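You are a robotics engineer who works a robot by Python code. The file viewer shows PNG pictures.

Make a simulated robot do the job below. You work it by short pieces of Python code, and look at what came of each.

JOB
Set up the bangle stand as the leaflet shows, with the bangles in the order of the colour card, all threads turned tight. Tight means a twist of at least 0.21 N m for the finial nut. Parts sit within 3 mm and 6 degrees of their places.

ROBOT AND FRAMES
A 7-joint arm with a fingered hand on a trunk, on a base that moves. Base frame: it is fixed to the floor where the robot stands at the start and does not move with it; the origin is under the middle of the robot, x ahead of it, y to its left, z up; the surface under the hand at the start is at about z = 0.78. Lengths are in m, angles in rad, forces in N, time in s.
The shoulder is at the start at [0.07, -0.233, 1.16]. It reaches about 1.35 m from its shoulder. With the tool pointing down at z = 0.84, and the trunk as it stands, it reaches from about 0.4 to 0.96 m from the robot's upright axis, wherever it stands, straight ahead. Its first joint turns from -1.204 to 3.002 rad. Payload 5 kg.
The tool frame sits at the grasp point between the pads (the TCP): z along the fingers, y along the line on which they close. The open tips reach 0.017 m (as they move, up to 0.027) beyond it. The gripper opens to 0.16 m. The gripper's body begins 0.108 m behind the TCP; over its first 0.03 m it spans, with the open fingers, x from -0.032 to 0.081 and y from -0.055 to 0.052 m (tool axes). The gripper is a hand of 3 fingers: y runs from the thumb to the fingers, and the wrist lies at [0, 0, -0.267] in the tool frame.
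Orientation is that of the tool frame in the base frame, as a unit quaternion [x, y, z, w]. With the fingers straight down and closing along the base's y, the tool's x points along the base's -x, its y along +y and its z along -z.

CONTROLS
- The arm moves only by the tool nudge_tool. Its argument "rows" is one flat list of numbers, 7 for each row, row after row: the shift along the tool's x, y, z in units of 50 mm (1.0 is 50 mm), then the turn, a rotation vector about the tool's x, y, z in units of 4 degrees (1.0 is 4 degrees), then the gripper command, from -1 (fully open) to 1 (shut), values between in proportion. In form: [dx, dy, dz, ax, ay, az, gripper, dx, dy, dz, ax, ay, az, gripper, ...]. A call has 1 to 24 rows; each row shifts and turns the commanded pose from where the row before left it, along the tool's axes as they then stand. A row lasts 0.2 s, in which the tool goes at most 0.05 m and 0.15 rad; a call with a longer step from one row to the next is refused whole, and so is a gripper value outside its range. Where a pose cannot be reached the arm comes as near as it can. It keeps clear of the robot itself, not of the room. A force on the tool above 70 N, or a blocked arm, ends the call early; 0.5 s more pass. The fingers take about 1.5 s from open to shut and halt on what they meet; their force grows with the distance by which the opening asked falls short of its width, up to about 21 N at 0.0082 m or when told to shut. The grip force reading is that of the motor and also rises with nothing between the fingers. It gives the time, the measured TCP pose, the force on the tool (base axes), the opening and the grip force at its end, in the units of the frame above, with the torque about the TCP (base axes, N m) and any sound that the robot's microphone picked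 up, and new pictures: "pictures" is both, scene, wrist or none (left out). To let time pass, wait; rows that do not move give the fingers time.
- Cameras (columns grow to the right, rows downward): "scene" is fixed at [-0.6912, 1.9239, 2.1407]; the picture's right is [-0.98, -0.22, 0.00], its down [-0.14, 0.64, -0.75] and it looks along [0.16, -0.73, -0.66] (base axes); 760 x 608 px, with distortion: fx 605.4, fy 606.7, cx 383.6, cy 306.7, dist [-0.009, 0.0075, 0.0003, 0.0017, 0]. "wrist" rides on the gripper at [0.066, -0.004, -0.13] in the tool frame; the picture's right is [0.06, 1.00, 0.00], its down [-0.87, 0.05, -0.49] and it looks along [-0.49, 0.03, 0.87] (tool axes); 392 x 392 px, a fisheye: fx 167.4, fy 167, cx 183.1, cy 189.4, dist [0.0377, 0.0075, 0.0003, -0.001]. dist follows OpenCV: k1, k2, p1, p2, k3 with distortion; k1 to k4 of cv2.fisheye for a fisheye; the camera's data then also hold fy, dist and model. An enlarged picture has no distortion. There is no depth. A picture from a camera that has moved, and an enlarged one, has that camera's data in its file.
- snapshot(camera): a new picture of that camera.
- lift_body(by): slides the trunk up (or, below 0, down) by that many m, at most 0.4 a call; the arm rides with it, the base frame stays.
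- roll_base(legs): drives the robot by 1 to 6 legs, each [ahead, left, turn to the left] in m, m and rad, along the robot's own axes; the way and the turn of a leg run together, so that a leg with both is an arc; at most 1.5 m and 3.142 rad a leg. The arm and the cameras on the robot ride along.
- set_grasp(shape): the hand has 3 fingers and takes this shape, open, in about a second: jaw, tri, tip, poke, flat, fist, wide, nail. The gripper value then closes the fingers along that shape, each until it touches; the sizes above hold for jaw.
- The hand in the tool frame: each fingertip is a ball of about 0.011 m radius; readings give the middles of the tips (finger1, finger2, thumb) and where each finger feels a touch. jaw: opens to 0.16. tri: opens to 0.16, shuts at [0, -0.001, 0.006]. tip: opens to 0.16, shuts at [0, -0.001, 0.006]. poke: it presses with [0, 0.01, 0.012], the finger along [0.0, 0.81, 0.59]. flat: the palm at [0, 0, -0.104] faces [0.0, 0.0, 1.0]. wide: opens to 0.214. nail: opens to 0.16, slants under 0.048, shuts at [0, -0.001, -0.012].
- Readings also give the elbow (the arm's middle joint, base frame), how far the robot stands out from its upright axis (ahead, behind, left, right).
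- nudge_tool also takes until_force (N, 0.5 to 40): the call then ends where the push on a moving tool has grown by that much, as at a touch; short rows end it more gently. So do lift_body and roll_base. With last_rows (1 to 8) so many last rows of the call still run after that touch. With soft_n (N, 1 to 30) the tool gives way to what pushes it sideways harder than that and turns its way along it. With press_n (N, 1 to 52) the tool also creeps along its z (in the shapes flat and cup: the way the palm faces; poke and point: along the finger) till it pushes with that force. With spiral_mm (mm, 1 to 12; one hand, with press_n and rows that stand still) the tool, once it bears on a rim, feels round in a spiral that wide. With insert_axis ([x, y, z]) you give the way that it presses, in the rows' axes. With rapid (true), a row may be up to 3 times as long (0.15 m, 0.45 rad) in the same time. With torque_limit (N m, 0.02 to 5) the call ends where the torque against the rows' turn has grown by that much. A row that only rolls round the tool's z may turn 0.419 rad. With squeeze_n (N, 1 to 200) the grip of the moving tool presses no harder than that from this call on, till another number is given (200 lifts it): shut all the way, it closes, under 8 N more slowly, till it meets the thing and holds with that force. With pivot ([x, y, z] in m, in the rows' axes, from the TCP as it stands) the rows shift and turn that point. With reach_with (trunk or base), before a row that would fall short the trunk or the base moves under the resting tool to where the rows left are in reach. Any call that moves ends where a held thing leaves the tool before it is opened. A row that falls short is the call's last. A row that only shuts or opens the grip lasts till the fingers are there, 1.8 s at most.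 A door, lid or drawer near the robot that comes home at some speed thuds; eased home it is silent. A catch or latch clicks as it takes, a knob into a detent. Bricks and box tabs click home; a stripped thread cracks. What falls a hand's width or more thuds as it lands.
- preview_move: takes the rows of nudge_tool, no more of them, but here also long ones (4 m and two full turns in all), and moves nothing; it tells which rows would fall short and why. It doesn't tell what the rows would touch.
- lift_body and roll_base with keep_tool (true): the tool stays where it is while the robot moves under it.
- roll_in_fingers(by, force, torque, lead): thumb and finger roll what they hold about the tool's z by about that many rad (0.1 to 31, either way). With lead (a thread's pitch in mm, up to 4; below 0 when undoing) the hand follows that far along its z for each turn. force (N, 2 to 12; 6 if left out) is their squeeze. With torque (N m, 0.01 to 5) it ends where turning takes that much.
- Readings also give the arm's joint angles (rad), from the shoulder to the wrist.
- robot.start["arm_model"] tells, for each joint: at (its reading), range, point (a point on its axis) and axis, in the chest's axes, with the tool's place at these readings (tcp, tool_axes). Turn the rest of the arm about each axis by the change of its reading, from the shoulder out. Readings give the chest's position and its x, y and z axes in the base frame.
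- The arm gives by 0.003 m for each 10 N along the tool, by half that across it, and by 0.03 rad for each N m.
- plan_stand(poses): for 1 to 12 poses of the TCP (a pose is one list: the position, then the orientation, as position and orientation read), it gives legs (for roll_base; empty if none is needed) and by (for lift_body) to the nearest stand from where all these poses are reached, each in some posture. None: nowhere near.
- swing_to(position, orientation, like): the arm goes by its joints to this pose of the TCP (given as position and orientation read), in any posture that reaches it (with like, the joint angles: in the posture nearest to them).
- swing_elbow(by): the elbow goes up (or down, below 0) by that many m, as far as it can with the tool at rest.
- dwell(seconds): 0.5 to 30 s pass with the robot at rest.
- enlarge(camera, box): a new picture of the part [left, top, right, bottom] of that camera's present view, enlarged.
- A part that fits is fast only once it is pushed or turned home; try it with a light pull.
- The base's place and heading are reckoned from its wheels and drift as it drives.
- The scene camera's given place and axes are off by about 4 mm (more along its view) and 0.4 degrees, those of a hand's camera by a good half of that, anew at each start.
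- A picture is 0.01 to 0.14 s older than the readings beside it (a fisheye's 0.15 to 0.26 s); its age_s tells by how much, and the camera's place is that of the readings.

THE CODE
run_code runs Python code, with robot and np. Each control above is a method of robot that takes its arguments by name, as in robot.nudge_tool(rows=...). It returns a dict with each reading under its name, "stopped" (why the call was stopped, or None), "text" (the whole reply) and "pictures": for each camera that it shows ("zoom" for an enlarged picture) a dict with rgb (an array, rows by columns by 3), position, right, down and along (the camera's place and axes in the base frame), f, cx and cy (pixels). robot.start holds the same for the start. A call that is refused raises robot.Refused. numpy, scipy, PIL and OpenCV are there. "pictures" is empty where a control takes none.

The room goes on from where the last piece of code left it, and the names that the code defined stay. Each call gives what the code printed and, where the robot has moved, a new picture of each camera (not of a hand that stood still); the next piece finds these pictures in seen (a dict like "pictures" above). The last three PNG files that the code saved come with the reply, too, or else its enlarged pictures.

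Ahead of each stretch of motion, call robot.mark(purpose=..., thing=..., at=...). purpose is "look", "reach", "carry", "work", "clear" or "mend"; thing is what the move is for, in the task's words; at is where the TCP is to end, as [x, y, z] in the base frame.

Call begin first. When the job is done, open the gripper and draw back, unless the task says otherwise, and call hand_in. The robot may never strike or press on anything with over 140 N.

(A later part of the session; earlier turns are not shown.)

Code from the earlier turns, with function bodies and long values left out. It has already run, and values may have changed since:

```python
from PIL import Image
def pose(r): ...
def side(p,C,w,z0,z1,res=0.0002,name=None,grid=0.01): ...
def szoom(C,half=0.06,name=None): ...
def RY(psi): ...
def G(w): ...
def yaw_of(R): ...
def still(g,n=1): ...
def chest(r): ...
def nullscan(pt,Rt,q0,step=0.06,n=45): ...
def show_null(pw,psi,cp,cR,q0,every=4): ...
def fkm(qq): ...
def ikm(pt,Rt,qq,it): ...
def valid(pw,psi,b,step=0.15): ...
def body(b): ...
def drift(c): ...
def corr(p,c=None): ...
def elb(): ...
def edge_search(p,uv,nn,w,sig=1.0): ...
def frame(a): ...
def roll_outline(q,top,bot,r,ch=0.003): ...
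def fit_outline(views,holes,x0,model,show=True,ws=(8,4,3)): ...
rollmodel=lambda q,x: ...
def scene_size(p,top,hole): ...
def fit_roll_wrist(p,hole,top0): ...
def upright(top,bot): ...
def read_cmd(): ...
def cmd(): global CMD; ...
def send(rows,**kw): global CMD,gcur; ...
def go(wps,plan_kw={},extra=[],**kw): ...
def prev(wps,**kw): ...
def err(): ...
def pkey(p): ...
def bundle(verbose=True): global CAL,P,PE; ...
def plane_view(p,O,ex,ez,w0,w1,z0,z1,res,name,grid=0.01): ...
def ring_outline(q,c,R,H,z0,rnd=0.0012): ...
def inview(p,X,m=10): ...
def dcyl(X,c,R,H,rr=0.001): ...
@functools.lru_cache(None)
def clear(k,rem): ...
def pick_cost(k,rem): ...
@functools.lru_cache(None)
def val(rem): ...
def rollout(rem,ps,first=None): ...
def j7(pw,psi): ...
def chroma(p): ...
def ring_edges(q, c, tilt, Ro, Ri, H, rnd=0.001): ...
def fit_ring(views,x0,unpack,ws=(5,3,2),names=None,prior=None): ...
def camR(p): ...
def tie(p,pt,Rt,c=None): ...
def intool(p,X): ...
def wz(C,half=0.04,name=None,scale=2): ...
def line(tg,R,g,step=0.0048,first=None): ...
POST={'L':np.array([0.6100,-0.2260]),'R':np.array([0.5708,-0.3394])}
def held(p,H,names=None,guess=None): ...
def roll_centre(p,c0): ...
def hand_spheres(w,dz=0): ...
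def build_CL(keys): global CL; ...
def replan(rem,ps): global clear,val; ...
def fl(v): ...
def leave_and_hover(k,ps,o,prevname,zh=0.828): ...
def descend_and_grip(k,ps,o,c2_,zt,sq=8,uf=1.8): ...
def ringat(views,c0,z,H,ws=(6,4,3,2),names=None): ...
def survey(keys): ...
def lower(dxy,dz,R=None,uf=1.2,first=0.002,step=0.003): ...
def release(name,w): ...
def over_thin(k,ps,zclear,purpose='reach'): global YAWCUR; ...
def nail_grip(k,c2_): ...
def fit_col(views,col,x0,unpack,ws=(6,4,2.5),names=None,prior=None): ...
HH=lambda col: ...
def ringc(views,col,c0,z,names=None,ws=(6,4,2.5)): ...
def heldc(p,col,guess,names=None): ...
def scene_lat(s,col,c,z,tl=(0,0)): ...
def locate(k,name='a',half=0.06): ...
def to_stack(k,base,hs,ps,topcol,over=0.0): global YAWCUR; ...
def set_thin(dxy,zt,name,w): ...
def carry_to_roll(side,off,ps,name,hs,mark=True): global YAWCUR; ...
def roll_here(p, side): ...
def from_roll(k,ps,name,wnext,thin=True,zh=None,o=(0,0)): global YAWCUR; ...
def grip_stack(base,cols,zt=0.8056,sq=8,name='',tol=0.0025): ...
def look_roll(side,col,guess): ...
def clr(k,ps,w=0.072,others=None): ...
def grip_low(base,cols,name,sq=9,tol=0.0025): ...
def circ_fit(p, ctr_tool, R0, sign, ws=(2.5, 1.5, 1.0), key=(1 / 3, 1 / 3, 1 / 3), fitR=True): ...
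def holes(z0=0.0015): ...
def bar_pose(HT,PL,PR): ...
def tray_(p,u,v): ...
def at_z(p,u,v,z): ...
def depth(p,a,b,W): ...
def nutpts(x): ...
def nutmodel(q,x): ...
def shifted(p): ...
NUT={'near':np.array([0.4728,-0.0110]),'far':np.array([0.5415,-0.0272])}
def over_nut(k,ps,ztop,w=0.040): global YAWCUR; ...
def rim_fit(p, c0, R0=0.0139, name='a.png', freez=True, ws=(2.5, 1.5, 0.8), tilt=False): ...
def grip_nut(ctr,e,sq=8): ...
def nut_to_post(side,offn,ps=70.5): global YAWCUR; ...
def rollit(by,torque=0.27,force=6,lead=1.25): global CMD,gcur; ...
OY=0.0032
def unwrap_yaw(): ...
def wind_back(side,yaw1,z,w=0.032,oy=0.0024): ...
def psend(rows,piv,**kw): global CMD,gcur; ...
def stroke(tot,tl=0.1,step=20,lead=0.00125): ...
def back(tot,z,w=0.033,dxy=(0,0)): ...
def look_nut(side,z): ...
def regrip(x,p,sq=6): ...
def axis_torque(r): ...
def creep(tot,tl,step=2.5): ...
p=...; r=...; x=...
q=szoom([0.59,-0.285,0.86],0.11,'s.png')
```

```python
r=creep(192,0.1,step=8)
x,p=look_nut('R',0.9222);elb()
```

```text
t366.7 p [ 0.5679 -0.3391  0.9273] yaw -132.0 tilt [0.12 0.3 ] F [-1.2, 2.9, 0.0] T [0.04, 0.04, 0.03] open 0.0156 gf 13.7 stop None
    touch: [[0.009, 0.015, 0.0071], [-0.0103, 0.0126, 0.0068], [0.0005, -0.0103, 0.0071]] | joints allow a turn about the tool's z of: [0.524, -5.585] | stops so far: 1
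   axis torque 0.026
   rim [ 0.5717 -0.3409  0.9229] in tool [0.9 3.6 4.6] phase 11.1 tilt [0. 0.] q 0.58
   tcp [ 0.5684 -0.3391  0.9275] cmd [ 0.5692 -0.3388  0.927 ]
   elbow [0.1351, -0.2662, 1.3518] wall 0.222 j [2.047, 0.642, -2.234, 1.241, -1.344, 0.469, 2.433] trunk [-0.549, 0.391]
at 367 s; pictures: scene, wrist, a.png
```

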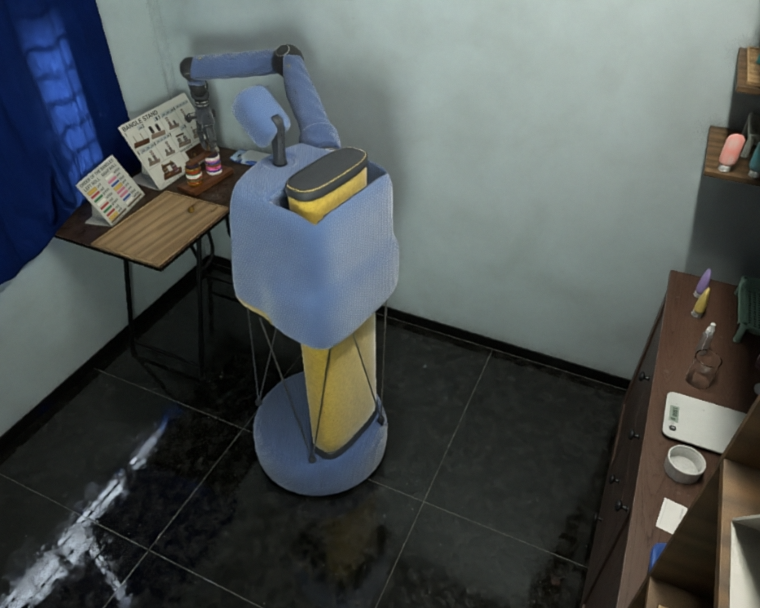

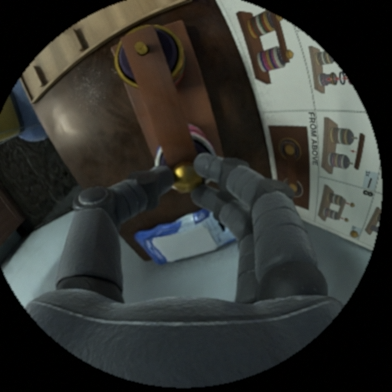

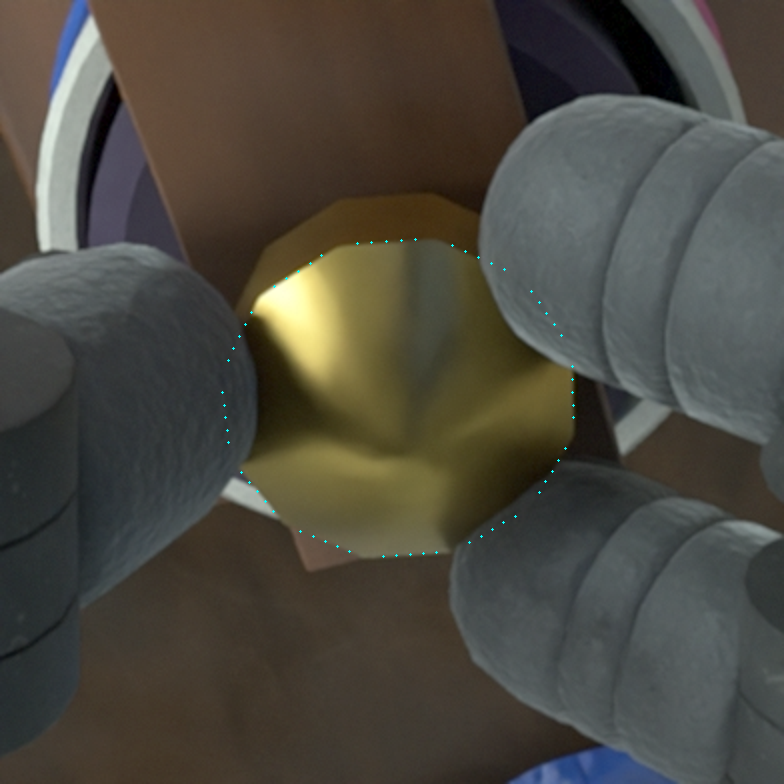

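```python
r=back(287,0.9268,dxy=(-0.0002,0.0002))
x,p=look_nut('R',0.922)
q=szoom([*POST['R'],0.92],0.02);im,e=side(shifted(q),POST['R'],0.03,0.89,0.945,res=0.00008,name='b.png',grid=0.002)
q=szoom([0.507,-0.02,0.79],0.02,'s.png')
```

```text
t371.2 p [ 0.5721 -0.3372  0.9273] yaw 155.0 tilt [0.05 0.22] F [0.2, -0.9, 0.6] T [0.03, 0.01, -0.03] open 0.0335 gf 0.0 stop None
    joints allow a turn about the tool's z of: [5.585, -0.524] | stops so far: 1
   rim [ 0.572  -0.341   0.9235] in tool [1.5 3.2 3.9] phase 10.5 tilt [ 0. -0.] q 0.90
   tcp [ 0.572  -0.3375  0.9274] cmd [ 0.5728 -0.3378  0.9268]
at 371 s; pictures: scene, wrist, a.png, b.png, s.png
```

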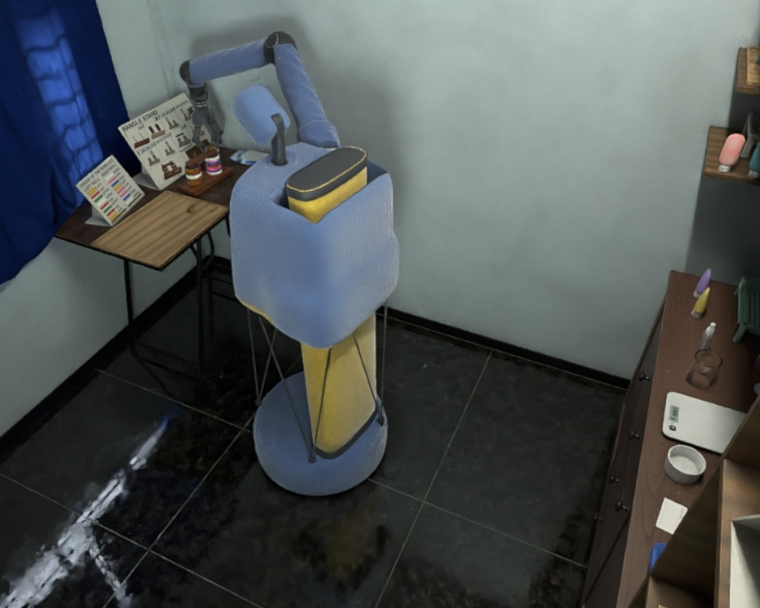

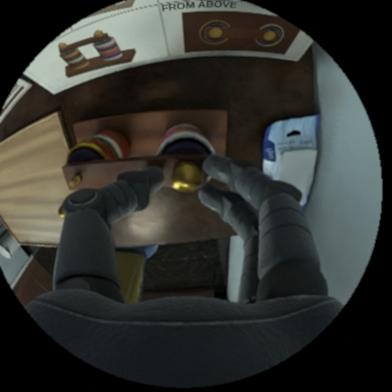

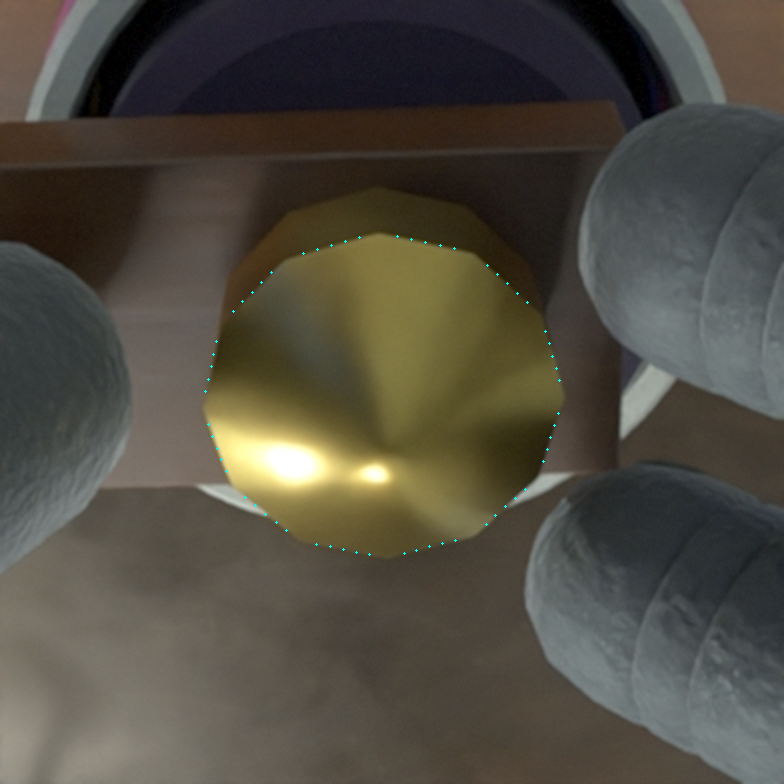

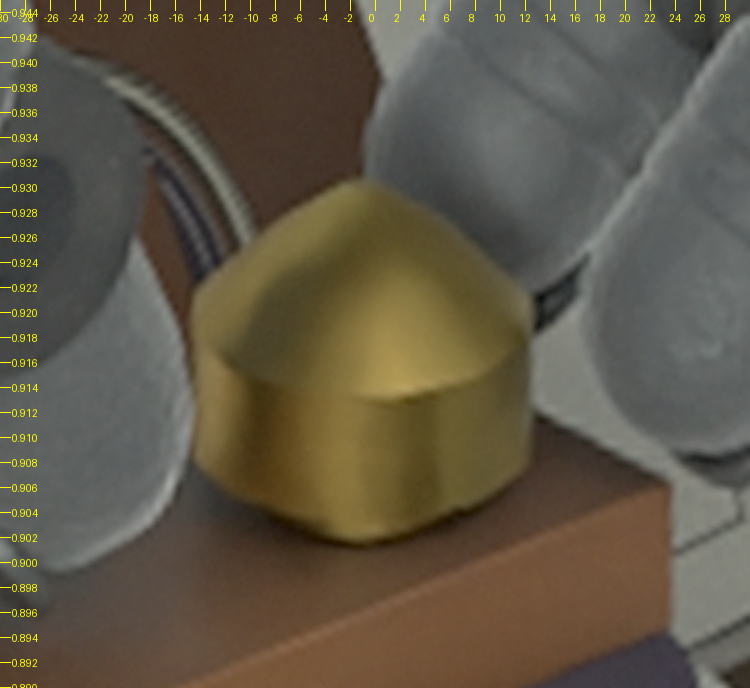

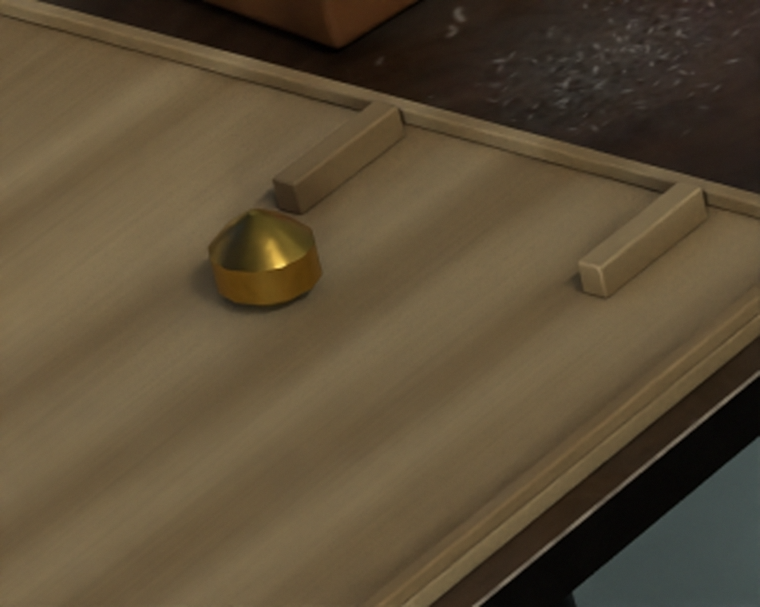

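```python
def regrip(x,p,sq=6,dz=0.0):
    c,C=cmd();t,R=p['tcp'];d=intool(p,x[:3])[:2]-[0.0005,OY]+0.5*C.inv().apply(t-c)[:2]
    d*=0.8
    return send([float(d[0]/0.05),float(d[1]/0.05),dz/0.05,0,0,0,1.0]+still(1.0,2),squeeze_n=sq)
r=regrip(x,p,sq=12,dz=0.0007)
if r['grasp_force']>7 and np.linalg.norm(r['mean force'])<3.5:
    r=creep(216,0.11,step=9)
    x,p=look_nut('R',0.9222);elb()
```

```text
t372.8 p [ 0.5713 -0.3391  0.9267] yaw 154.8 tilt [0.14 0.09] F [-2.0, -1.6, -0.2] T [0.0, 0.0, 0.01] open 0.0196 gf 12.3 stop None
    mean force: [-0.95, -1.7, 0.27] | touch: [[0.011, 0.0129, 0.0061], [-0.0099, 0.0136, 0.0052], [0.0014, -0.0113, 0.006]] | joints allow a turn about the tool's z of: [5.585, -0.524] | stops so far: 1
t378.4 p [ 0.5675 -0.3419  0.9264] yaw -60.7 tilt [-0.21 -0.14] F [2.0, 1.7, 0.4] T [0.0, 0.0, 0.17] open 0.0194 gf 12.6 stop stopped in row 24: the torque grew by the amount asked; the commanded pose is now the measured one
    touch: [[0.0094, 0.0132, 0.0068], [-0.0094, 0.0129, 0.0071], [0.0012, -0.0115, 0.0064]] | joints allow a turn about the tool's z of: [1.745, -4.189] | stops so far: 1 | stopped in row 24: the torque grew by the amount asked; the commanded pose is now the measured one
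   axis torque 0.168
   rim [ 0.5709 -0.3398  0.9214] in tool [0.3 3.1 5.3] phase 22.0 tilt [-0.  0.] q 0.58
   tcp [ 0.5683 -0.3416  0.9268] cmd [ 0.5691 -0.341   0.9268]
   elbow [0.1407, -0.2683, 1.3451] wall 0.221 j [2.033, 0.642, -2.22, 1.229, -1.361, 0.454, 1.175] trunk [-0.55, 0.39]
at 378 s; pictures: scene, wrist, a.png
```

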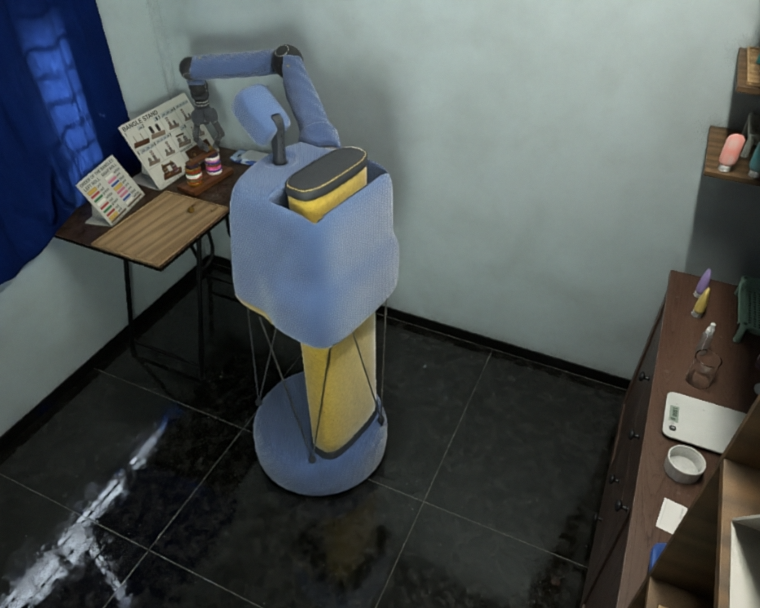

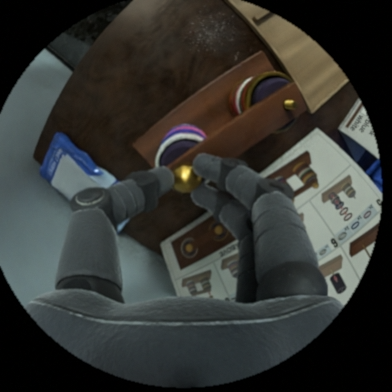

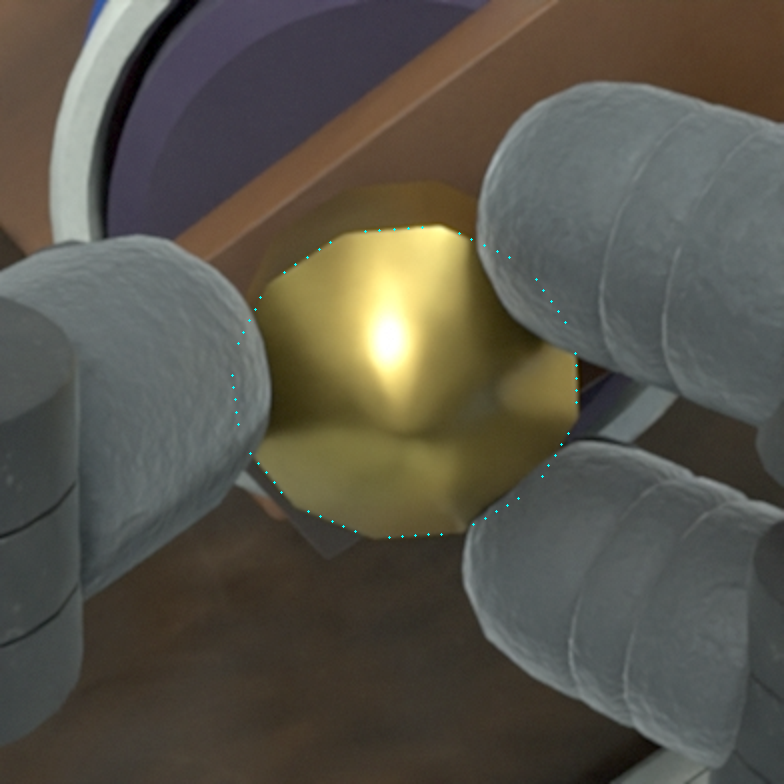

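```python
SREF=szoom([0.59,-0.285,0.83],0.14)
r=psend(still(1.0)+[0,0,0,0,0,0.5,1.0]*6,[0,OY,0],torque_limit=0.10,squeeze_n=18);print('axis torque %.3f'%axis_torque(r))
x,p=look_nut('R',0.922)
q=szoom([0.59,-0.285,0.83],0.14);Image.fromarray(np.clip(128+2*(q['rgb'].astype(int)-SREF['rgb']),0,255).astype(np.uint8)).save('d.png')
```

```text
t380.2 p [ 0.5683 -0.3416  0.927 ] yaw -72.2 tilt [-0.39 -0.14] F [-0.1, -0.5, 3.5] T [0.0, 0.02, 0.22] open 0.019 gf 18.0 stop None
    touch: [[0.0096, 0.0127, 0.0064], [-0.0104, 0.0131, 0.0074], [-0.0004, -0.0111, 0.008]] | joints allow a turn about the tool's z of: [1.571, -4.538] | stops so far: 1
axis torque 0.221
   rim [ 0.5713 -0.3399  0.9221] in tool [0.4 3.3 5.4] phase 13.7 tilt [ 0. -0.] q 0.47
   tcp [ 0.5684 -0.3413  0.9275] cmd [ 0.5688 -0.3404  0.9268]
at 380 s; pictures: scene, wrist, a.png, d.png
```

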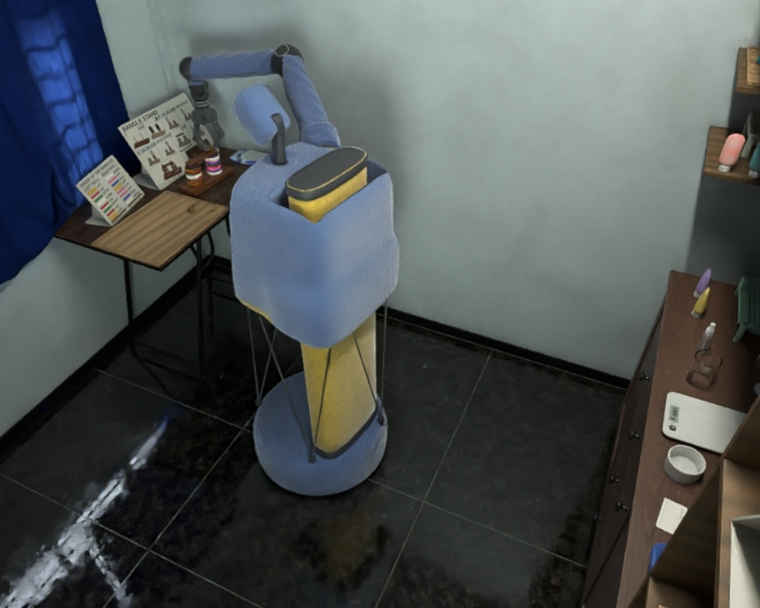

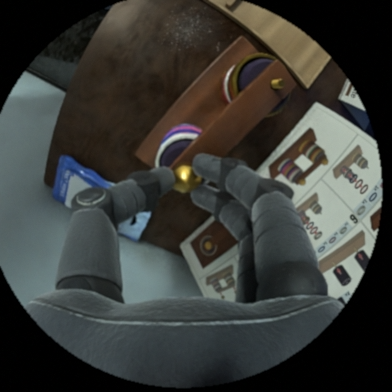

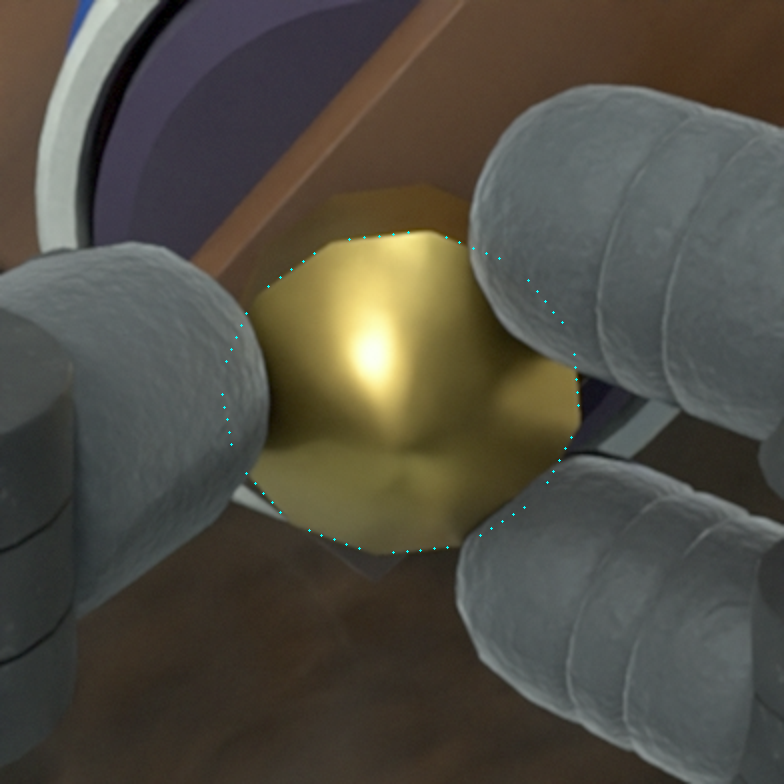

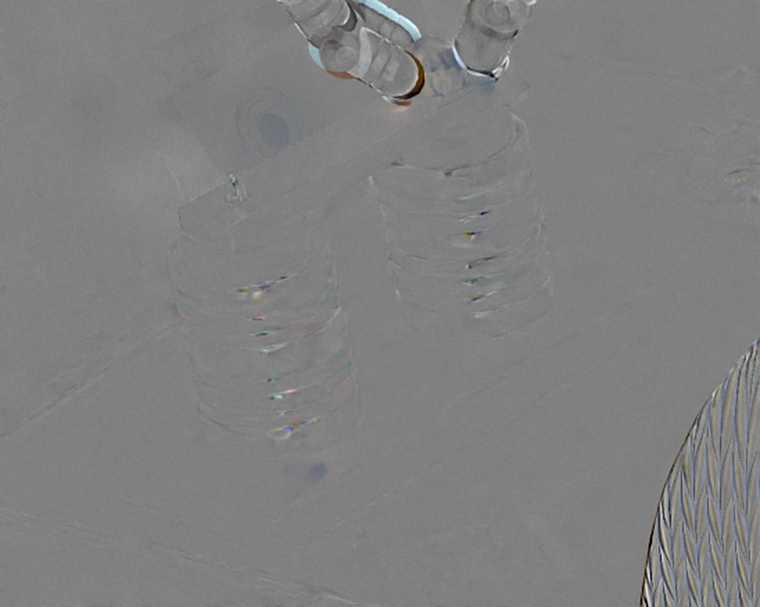

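```python
r=psend([0,0,0,0,0,0.5,1.0]*7,[0,OY,0],torque_limit=0.10);print('axis torque %.3f'%axis_torque(r))
x,p=look_nut('R',0.922)
q=szoom([0.59,-0.285,0.83],0.14);Image.fromarray(np.clip(128+2*(q['rgb'].astype(int)-SREF['rgb']),0,255).astype(np.uint8)).save('d.png')
```

```text
t382.1 p [ 0.5687 -0.339   0.9284] yaw -86.4 tilt [ 0.17 -0.32] F [1.8, 2.3, 6.7] T [0.03, -0.06, 0.07] open 0.0178 gf 5.0 stop None
    touch: [[0.01, 0.012, 0.0102], [-0.0105, 0.013, 0.0098], [-0.0021, -0.0112, 0.0097]] | joints allow a turn about the tool's z of: [1.396, -4.712] | stops so far: 1
axis torque 0.063
   rim [ 0.5712 -0.3396  0.9212] in tool [0.  2.9 7.3] phase 7.1 tilt [-0.  0.] q 0.53
   tcp [ 0.5683 -0.3398  0.9285] cmd [ 0.5687 -0.3397  0.9268]
at 382 s; pictures: scene, wrist, a.png, d.png
```

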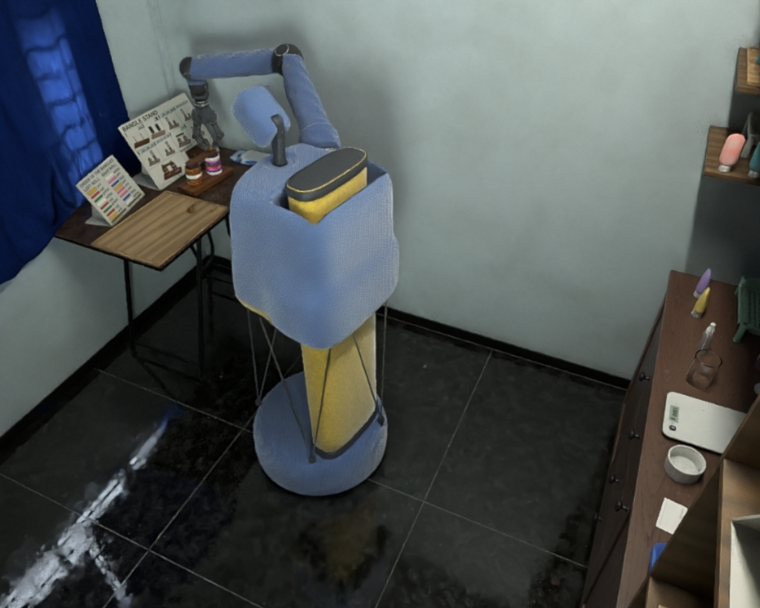

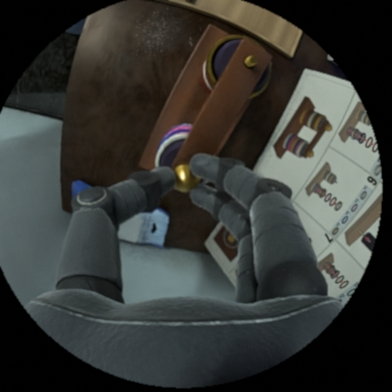

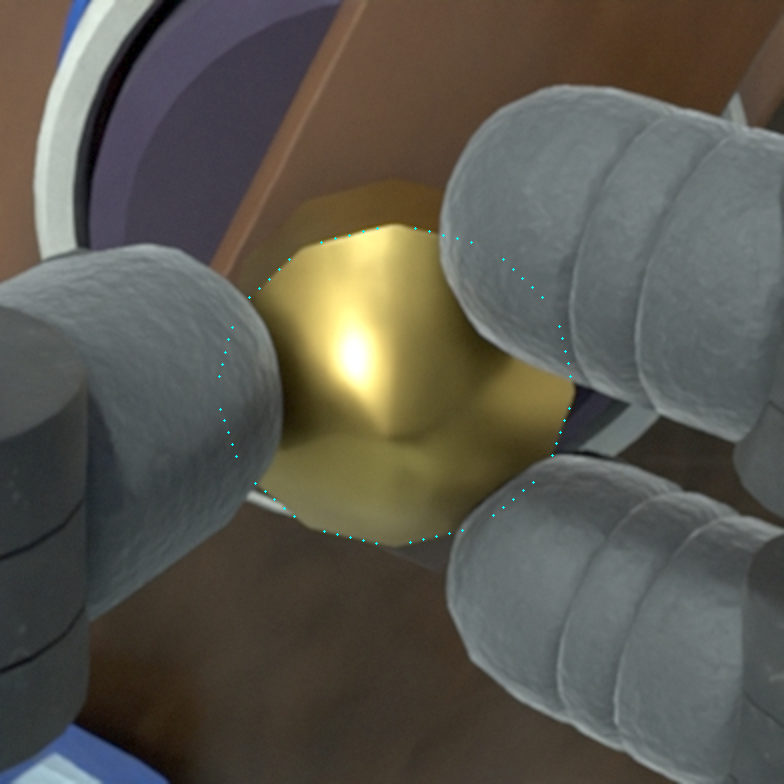

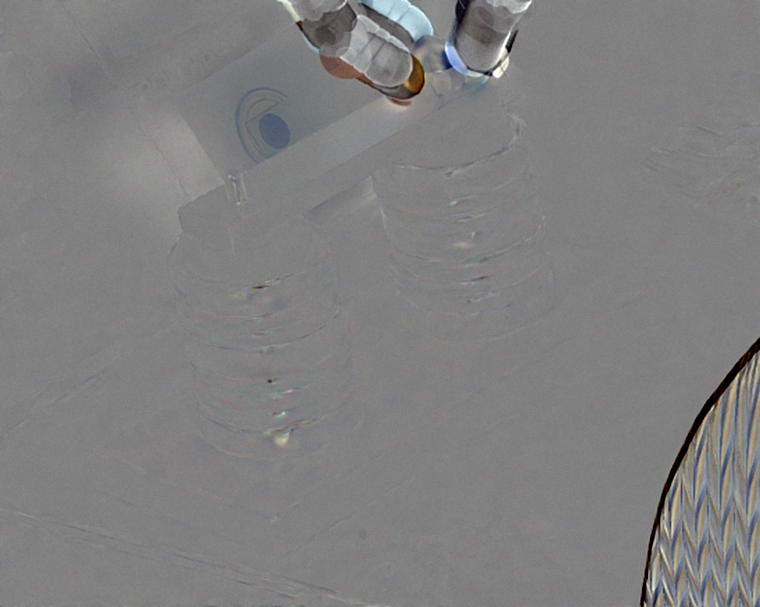

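```python
r=back(186,0.9262,w=0.031,dxy=(0.0002,0.0002))
x,p=look_nut('R',0.9216)
q=szoom([*POST['R'],0.92],0.02);im,e=side(shifted(q),POST['R'],0.03,0.89,0.945,res=0.00008,name='b.png',grid=0.002)
```

```text
t386.2 p [ 0.5738 -0.3394  0.9264] yaw 99.3 tilt [-0.31 -0.19] F [-0.1, 1.0, 0.0] T [-0.02, -0.03, 0.02] open 0.0305 gf 0.0 stop None
    joints allow a turn about the tool's z of: [4.538, -1.396] | stops so far: 1
   rim [ 0.5708 -0.3411  0.9223] in tool [1.4 3.7 4. ] phase 8.6 tilt [-0.  0.] q 0.88
   tcp [ 0.5742 -0.3391  0.9262] cmd [ 0.5752 -0.3388  0.9262]
at 386 s; pictures: scene, wrist, a.png, b.png
```

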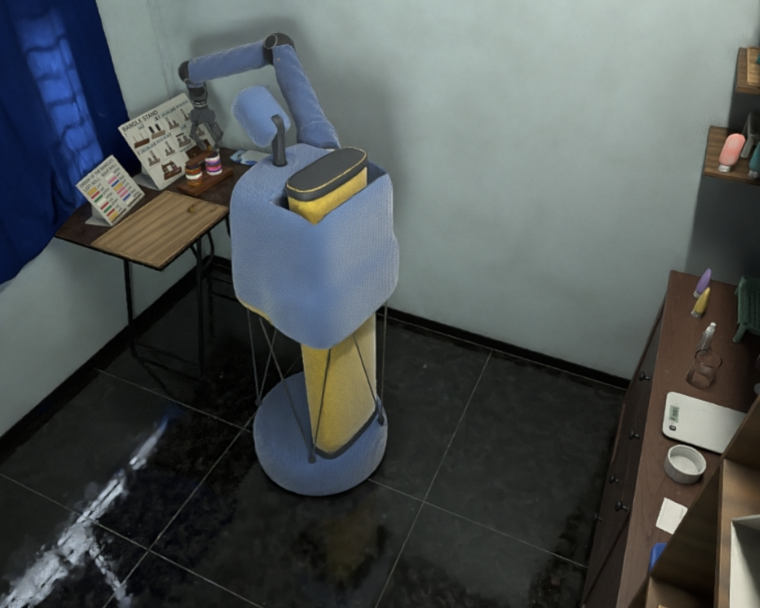

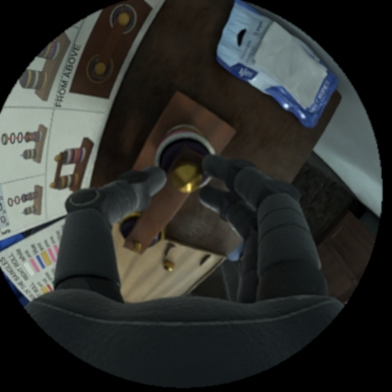

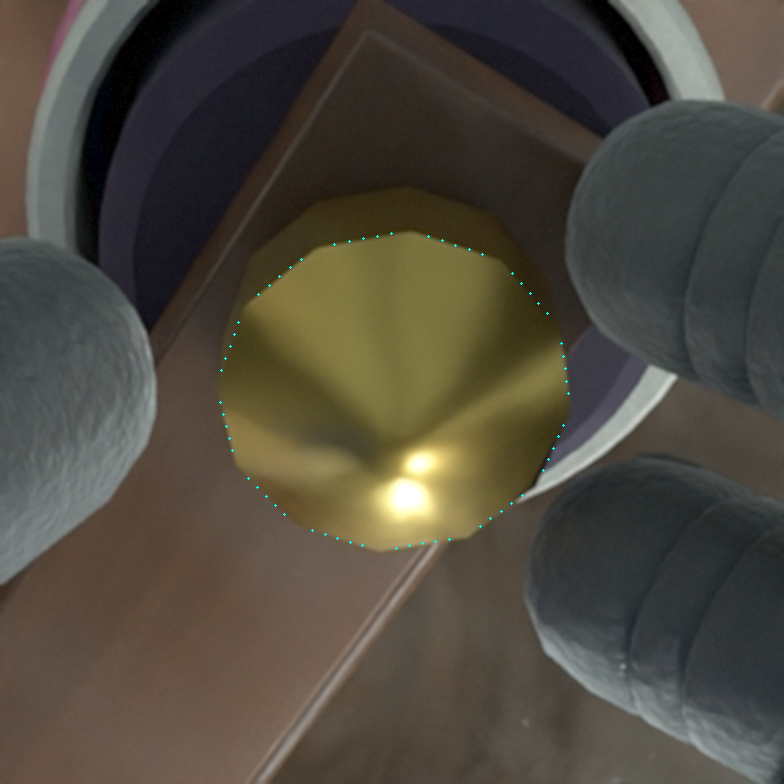

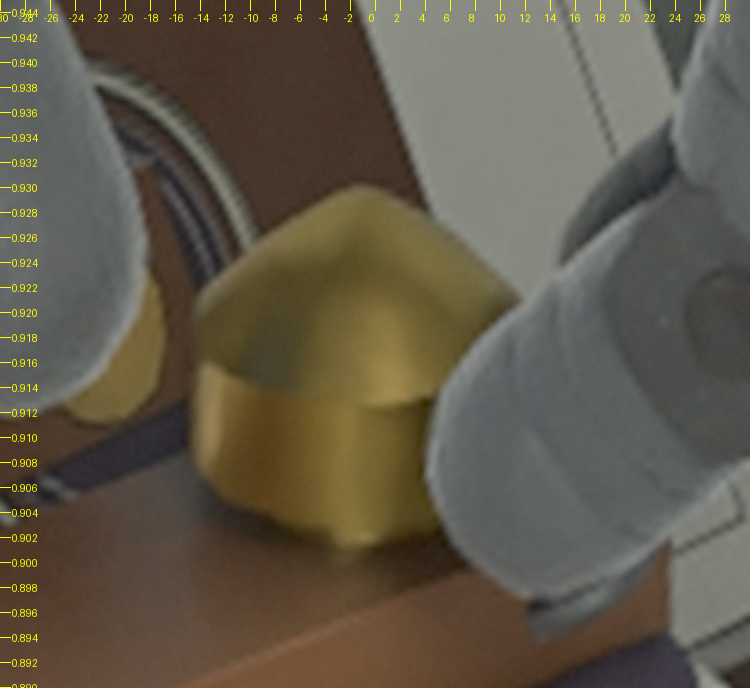

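```python
r=regrip(x,p,sq=19,dz=0.0006)
x,p=look_nut('R',0.9216)
```

```text
t387.3 p [ 0.5759 -0.3406  0.9255] yaw 99.3 tilt [-0.24 -0.1 ] F [0.3, -0.6, -0.2] T [0.04, 0.03, 0.0] open 0.0176 gf 19.0 stop None
    mean force: [-0.02, 0.13, 0.26] | touch: [[0.0088, 0.0131, 0.0059], [-0.0097, 0.0129, 0.0066], [-0.0008, -0.0105, 0.0064]] | joints allow a turn about the tool's z of: [4.538, -1.396] | stops so far: 1
   rim [ 0.5717 -0.3416  0.9204] in tool [0.5 3.  5.1] phase 8.3 tilt [0. 0.] q 0.65
   tcp [ 0.5747 -0.3407  0.9254] cmd [ 0.5745 -0.3397  0.9256]
at 387 s; pictures: scene, wrist, a.png
```

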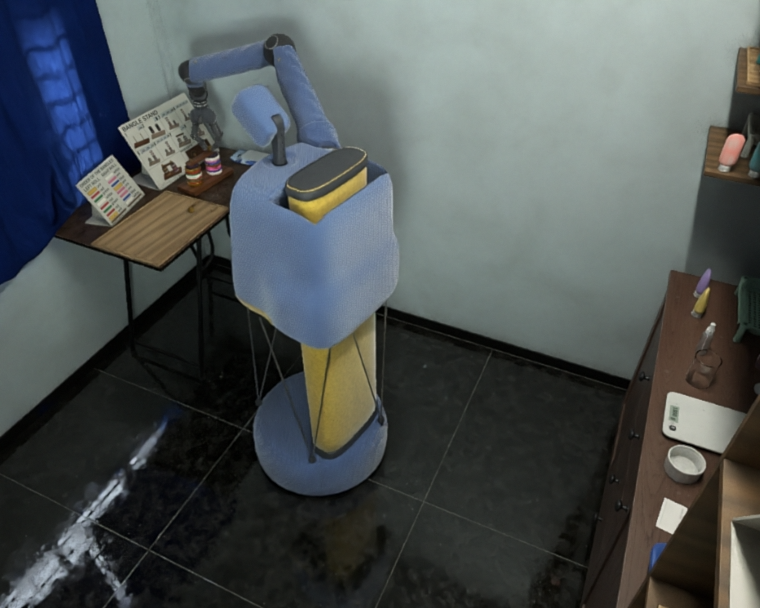

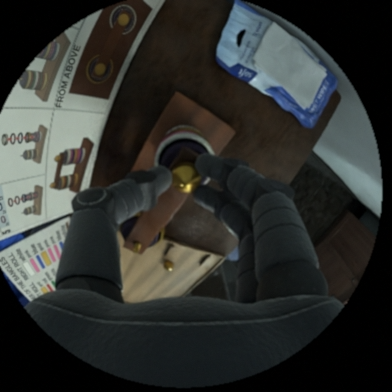

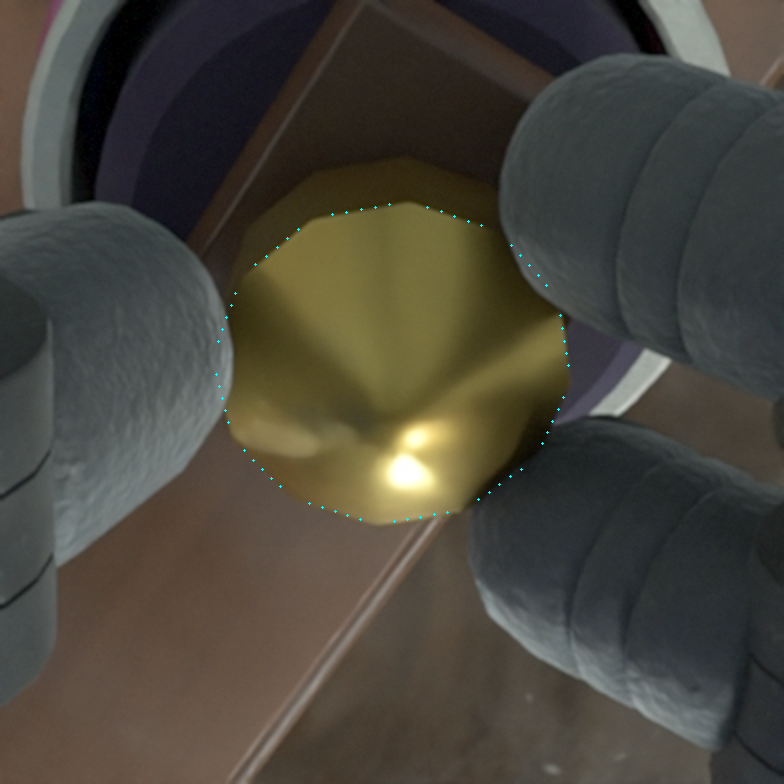

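```python
SREF=szoom([0.59,-0.285,0.83],0.14)
rows=[0,0,0.0003/0.05,0,0,0.5,1.0]*3+[0,0,0,0,0,0.5,1.0]*9
r=psend(rows,[0,OY,0],torque_limit=0.29);print('axis torque %.3f'%axis_torque(r))
x,p=look_nut('R',0.9216)
q=szoom([0.59,-0.285,0.83],0.14);Image.fromarray(np.clip(128+2*(q['rgb'].astype(int)-SREF['rgb']),0,255).astype(np.uint8)).save('d.png')
```

```text
t390.8 p [ 0.5746 -0.3421  0.9244] yaw 76.0 tilt [ 0.07 -0.09] F [2.5, -2.2, -0.7] T [-0.04, -0.06, 0.27] open 0.0166 gf 18.9 stop None
    touch: [[0.0099, 0.0124, 0.0049], [-0.01, 0.0125, 0.0042], [0.0003, -0.0096, 0.0048]] | joints allow a turn about the tool's z of: [4.189, -1.92] | stops so far: 1
axis torque 0.265
   rim [ 0.5712 -0.3412  0.9212] in tool [0.4 3.3 3.7] phase 29.0 tilt [ 0. -0.] q 0.58
   tcp [ 0.5745 -0.3416  0.9249] cmd [ 0.5745 -0.341   0.9247]
at 391 s; pictures: scene, wrist, a.png, d.png
```

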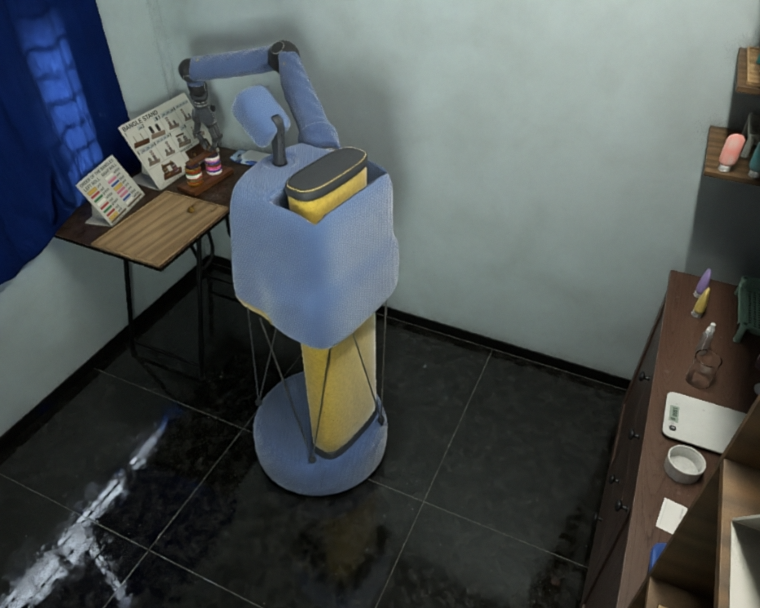

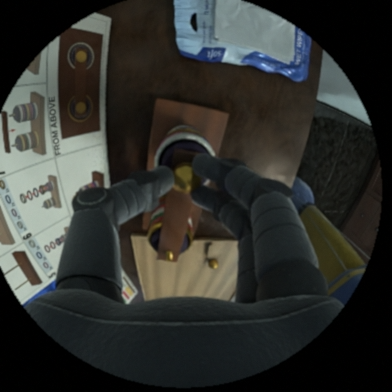

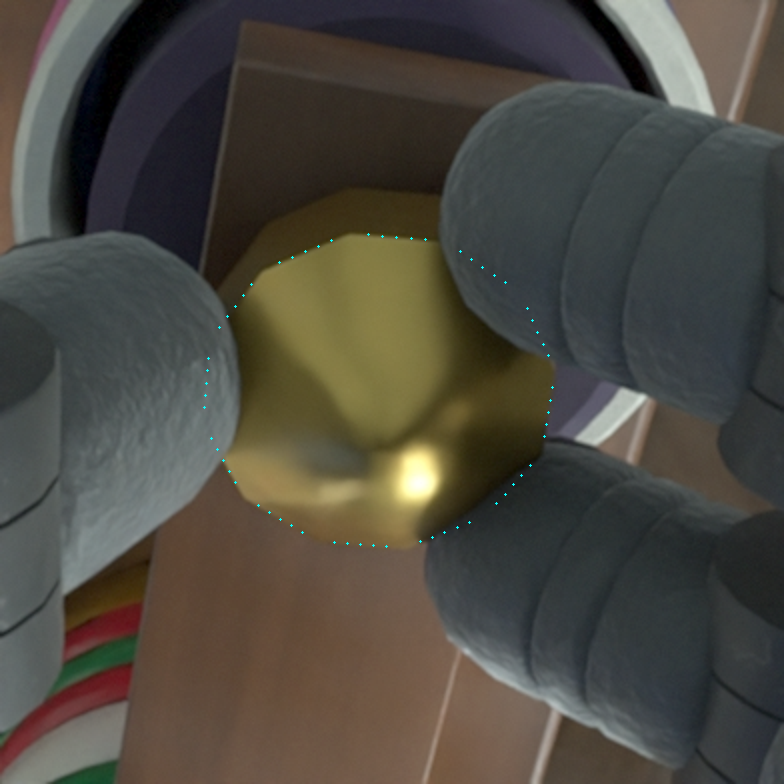

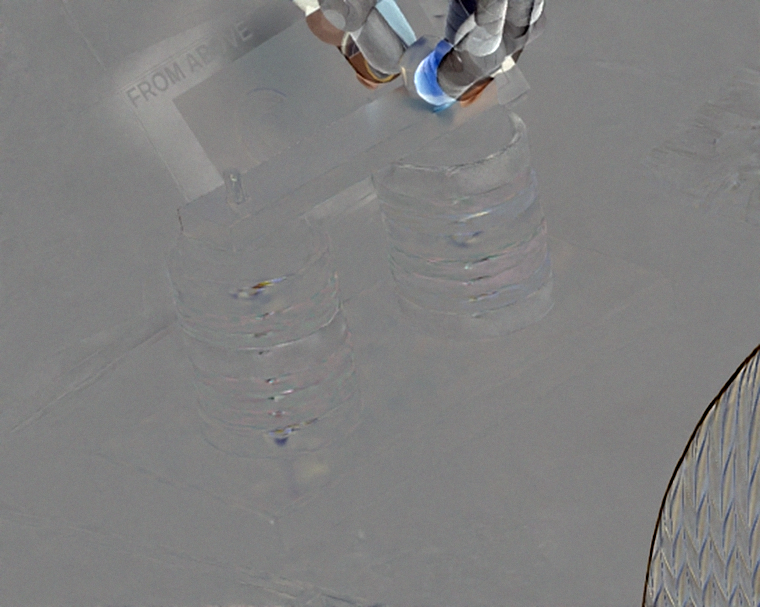

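```python
r=psend([0,0,0,0,0,0.5,1.0]*4,[0,OY,0],torque_limit=0.08);print('axis torque %.3f'%axis_torque(r))
x,p=look_nut('R',0.9216)
q=szoom([0.59,-0.285,0.83],0.14);Image.fromarray(np.clip(128+2*(q['rgb'].astype(int)-SREF['rgb']),0,255).astype(np.uint8)).save('d.png')
```

```text
t391.8 p [ 0.5742 -0.3425  0.9244] yaw 68.0 tilt [-0.03 -0.16] F [2.0, -2.4, 0.4] T [-0.01, -0.04, 0.33] open 0.0165 gf 19.3 stop None
    touch: [[0.0101, 0.0124, 0.0049], [-0.0104, 0.0135, 0.004], [-0.0006, -0.0103, 0.0045]] | joints allow a turn about the tool's z of: [4.014, -2.094] | stops so far: 1
axis torque 0.325
   rim [ 0.5708 -0.3409  0.9212] in tool [0.3 3.4 3.7] phase 22.1 tilt [ 0. -0.] q 0.65
   tcp [ 0.5741 -0.3419  0.9249] cmd [ 0.5743 -0.3414  0.9247]
at 392 s; pictures: scene, wrist, a.png, d.png
```

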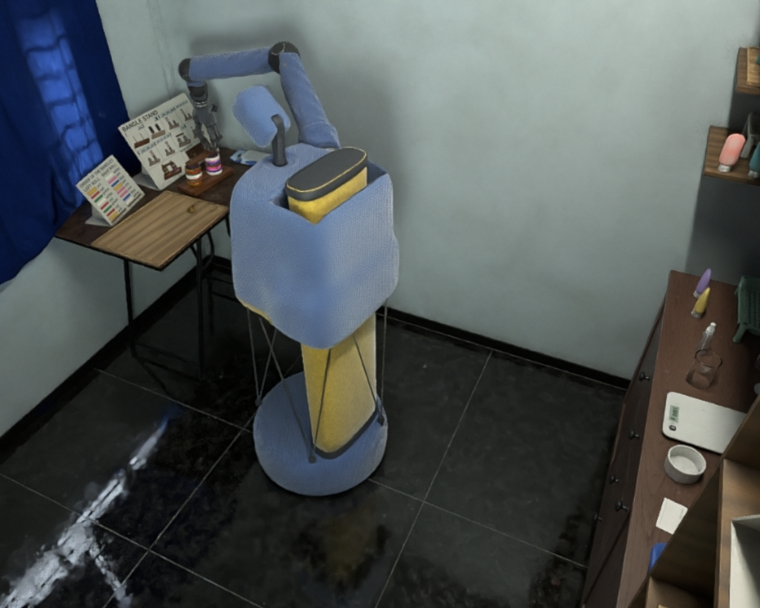

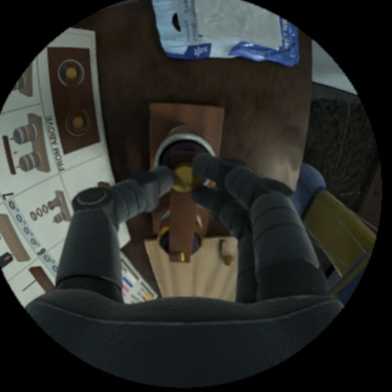

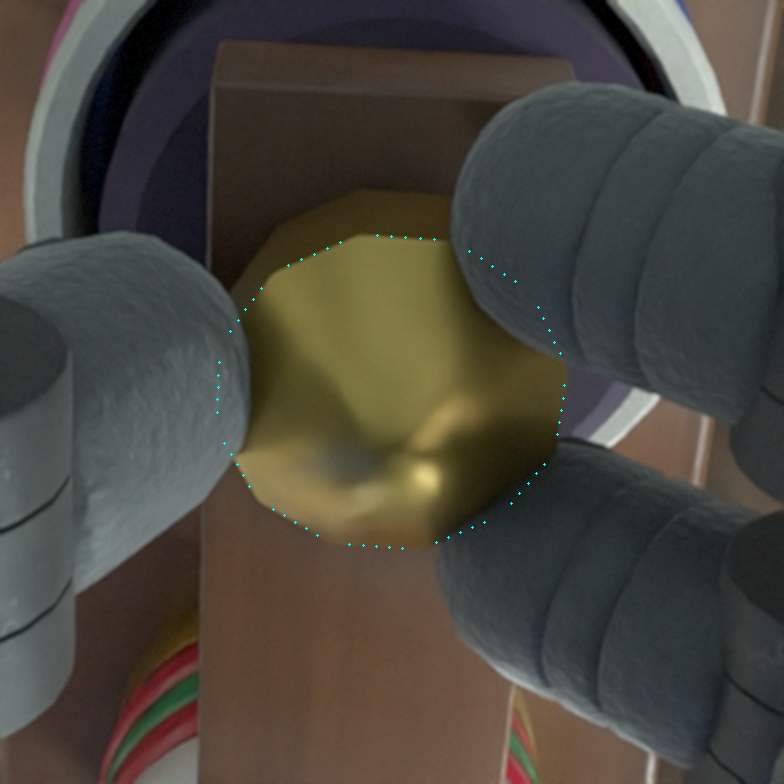

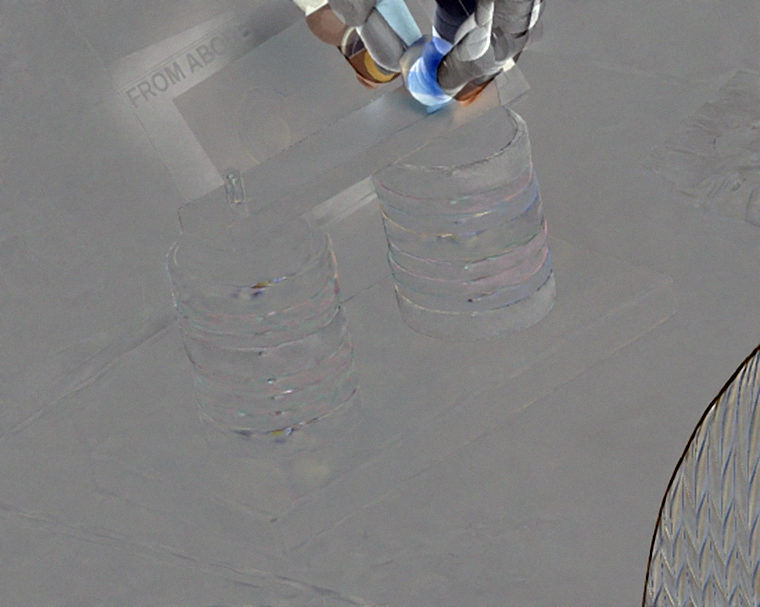

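```python
pl=wz([*POST['L'],0.905],0.05,'b.png')
c,C=cmd();robot.mark(purpose='clear',thing='finial nut on the right post',at=fl([c[0],c[1],0.965]))
r=send(still(G(0.036)));YAWCUR=yaw_of(cmd()[1])
def over_nut(k,ps,ztop,w=0.040):
    global YAWCUR
    c,C=cmd();Rg=RY(ps);tg=np.array([*NUT[k],0.805])
    robot.mark(purpose='reach',thing='finial nut',at=fl(tg))
    d=tg[:2]-c[:2];L=np.linalg.norm(d);d/=L;toL=max(np.dot(POST['L']-c[:2],d),0)
    wps=[dict(p=[c[0],c[1],ztop],R=C,r=0.016),dict(p=[*(c[:2]+d*(toL+0.075)),ztop-0.008],R=RY(YAWCUR+0.65*(ps-YAWCUR)),r=0.04,g=G(w)),dict(p=[*(tg[:2]-d*0.008),0.878],R=Rg,r=0.035),dict(p=[tg[0],tg[1],0.832])]
    r=go(wps,extra=still(G(w),2));YAWCUR=ps;elb();return r
NUT['far']=np.array([0.5418,-0.0272])
r=over_nut('far',115,0.974,0.036)
p=wz([*NUT['far'],0.80],0.03);x=rim_fit(p,[*NUT['far'],0.8015],R0=0.014);print(p['tcp'][0]-cmd()[0])
q=szoom([0.59,-0.285,0.87],0.11,'s.png')
```

```text
t392.9 p [ 0.5731 -0.3425  0.9252] yaw 67.4 tilt [-0.1  -0.06] F [0.7, 0.7, 0.0] T [-0.01, -0.04, -0.01] open 0.0365 gf 0.1 stop None
    mean force: [0.25, -1.32, -0.02] | joints allow a turn about the tool's z of: [4.014, -2.094] | stops so far: 1
t396.2 p [ 0.5404 -0.0289  0.8317] yaw 114.7 tilt [-0.06 -0.1 ] F [-0.2, -0.2, -0.1] T [-0.03, -0.02, -0.02] open 0.0372 gf 0.0 stop None
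    mean force: [0.21, 0.31, -0.14] | joints allow a turn about the tool's z of: [4.189, -1.92] | stops so far: 1
   elbow [0.1923, -0.2219, 1.3626] wall 0.277 j [2.033, 0.518, -2.194, 1.808, -1.112, 0.293, -1.169] trunk [-0.547, 0.393]
   rim [ 0.542  -0.0273  0.801 ] in tool [-0.3 -1.5 30.8] phase 17.3 tilt [0. 0.] q 0.98
[-0.001064   -0.00102674 -0.00014897]
at 396 s; pictures: scene, wrist, b.png, a.png, s.png
```

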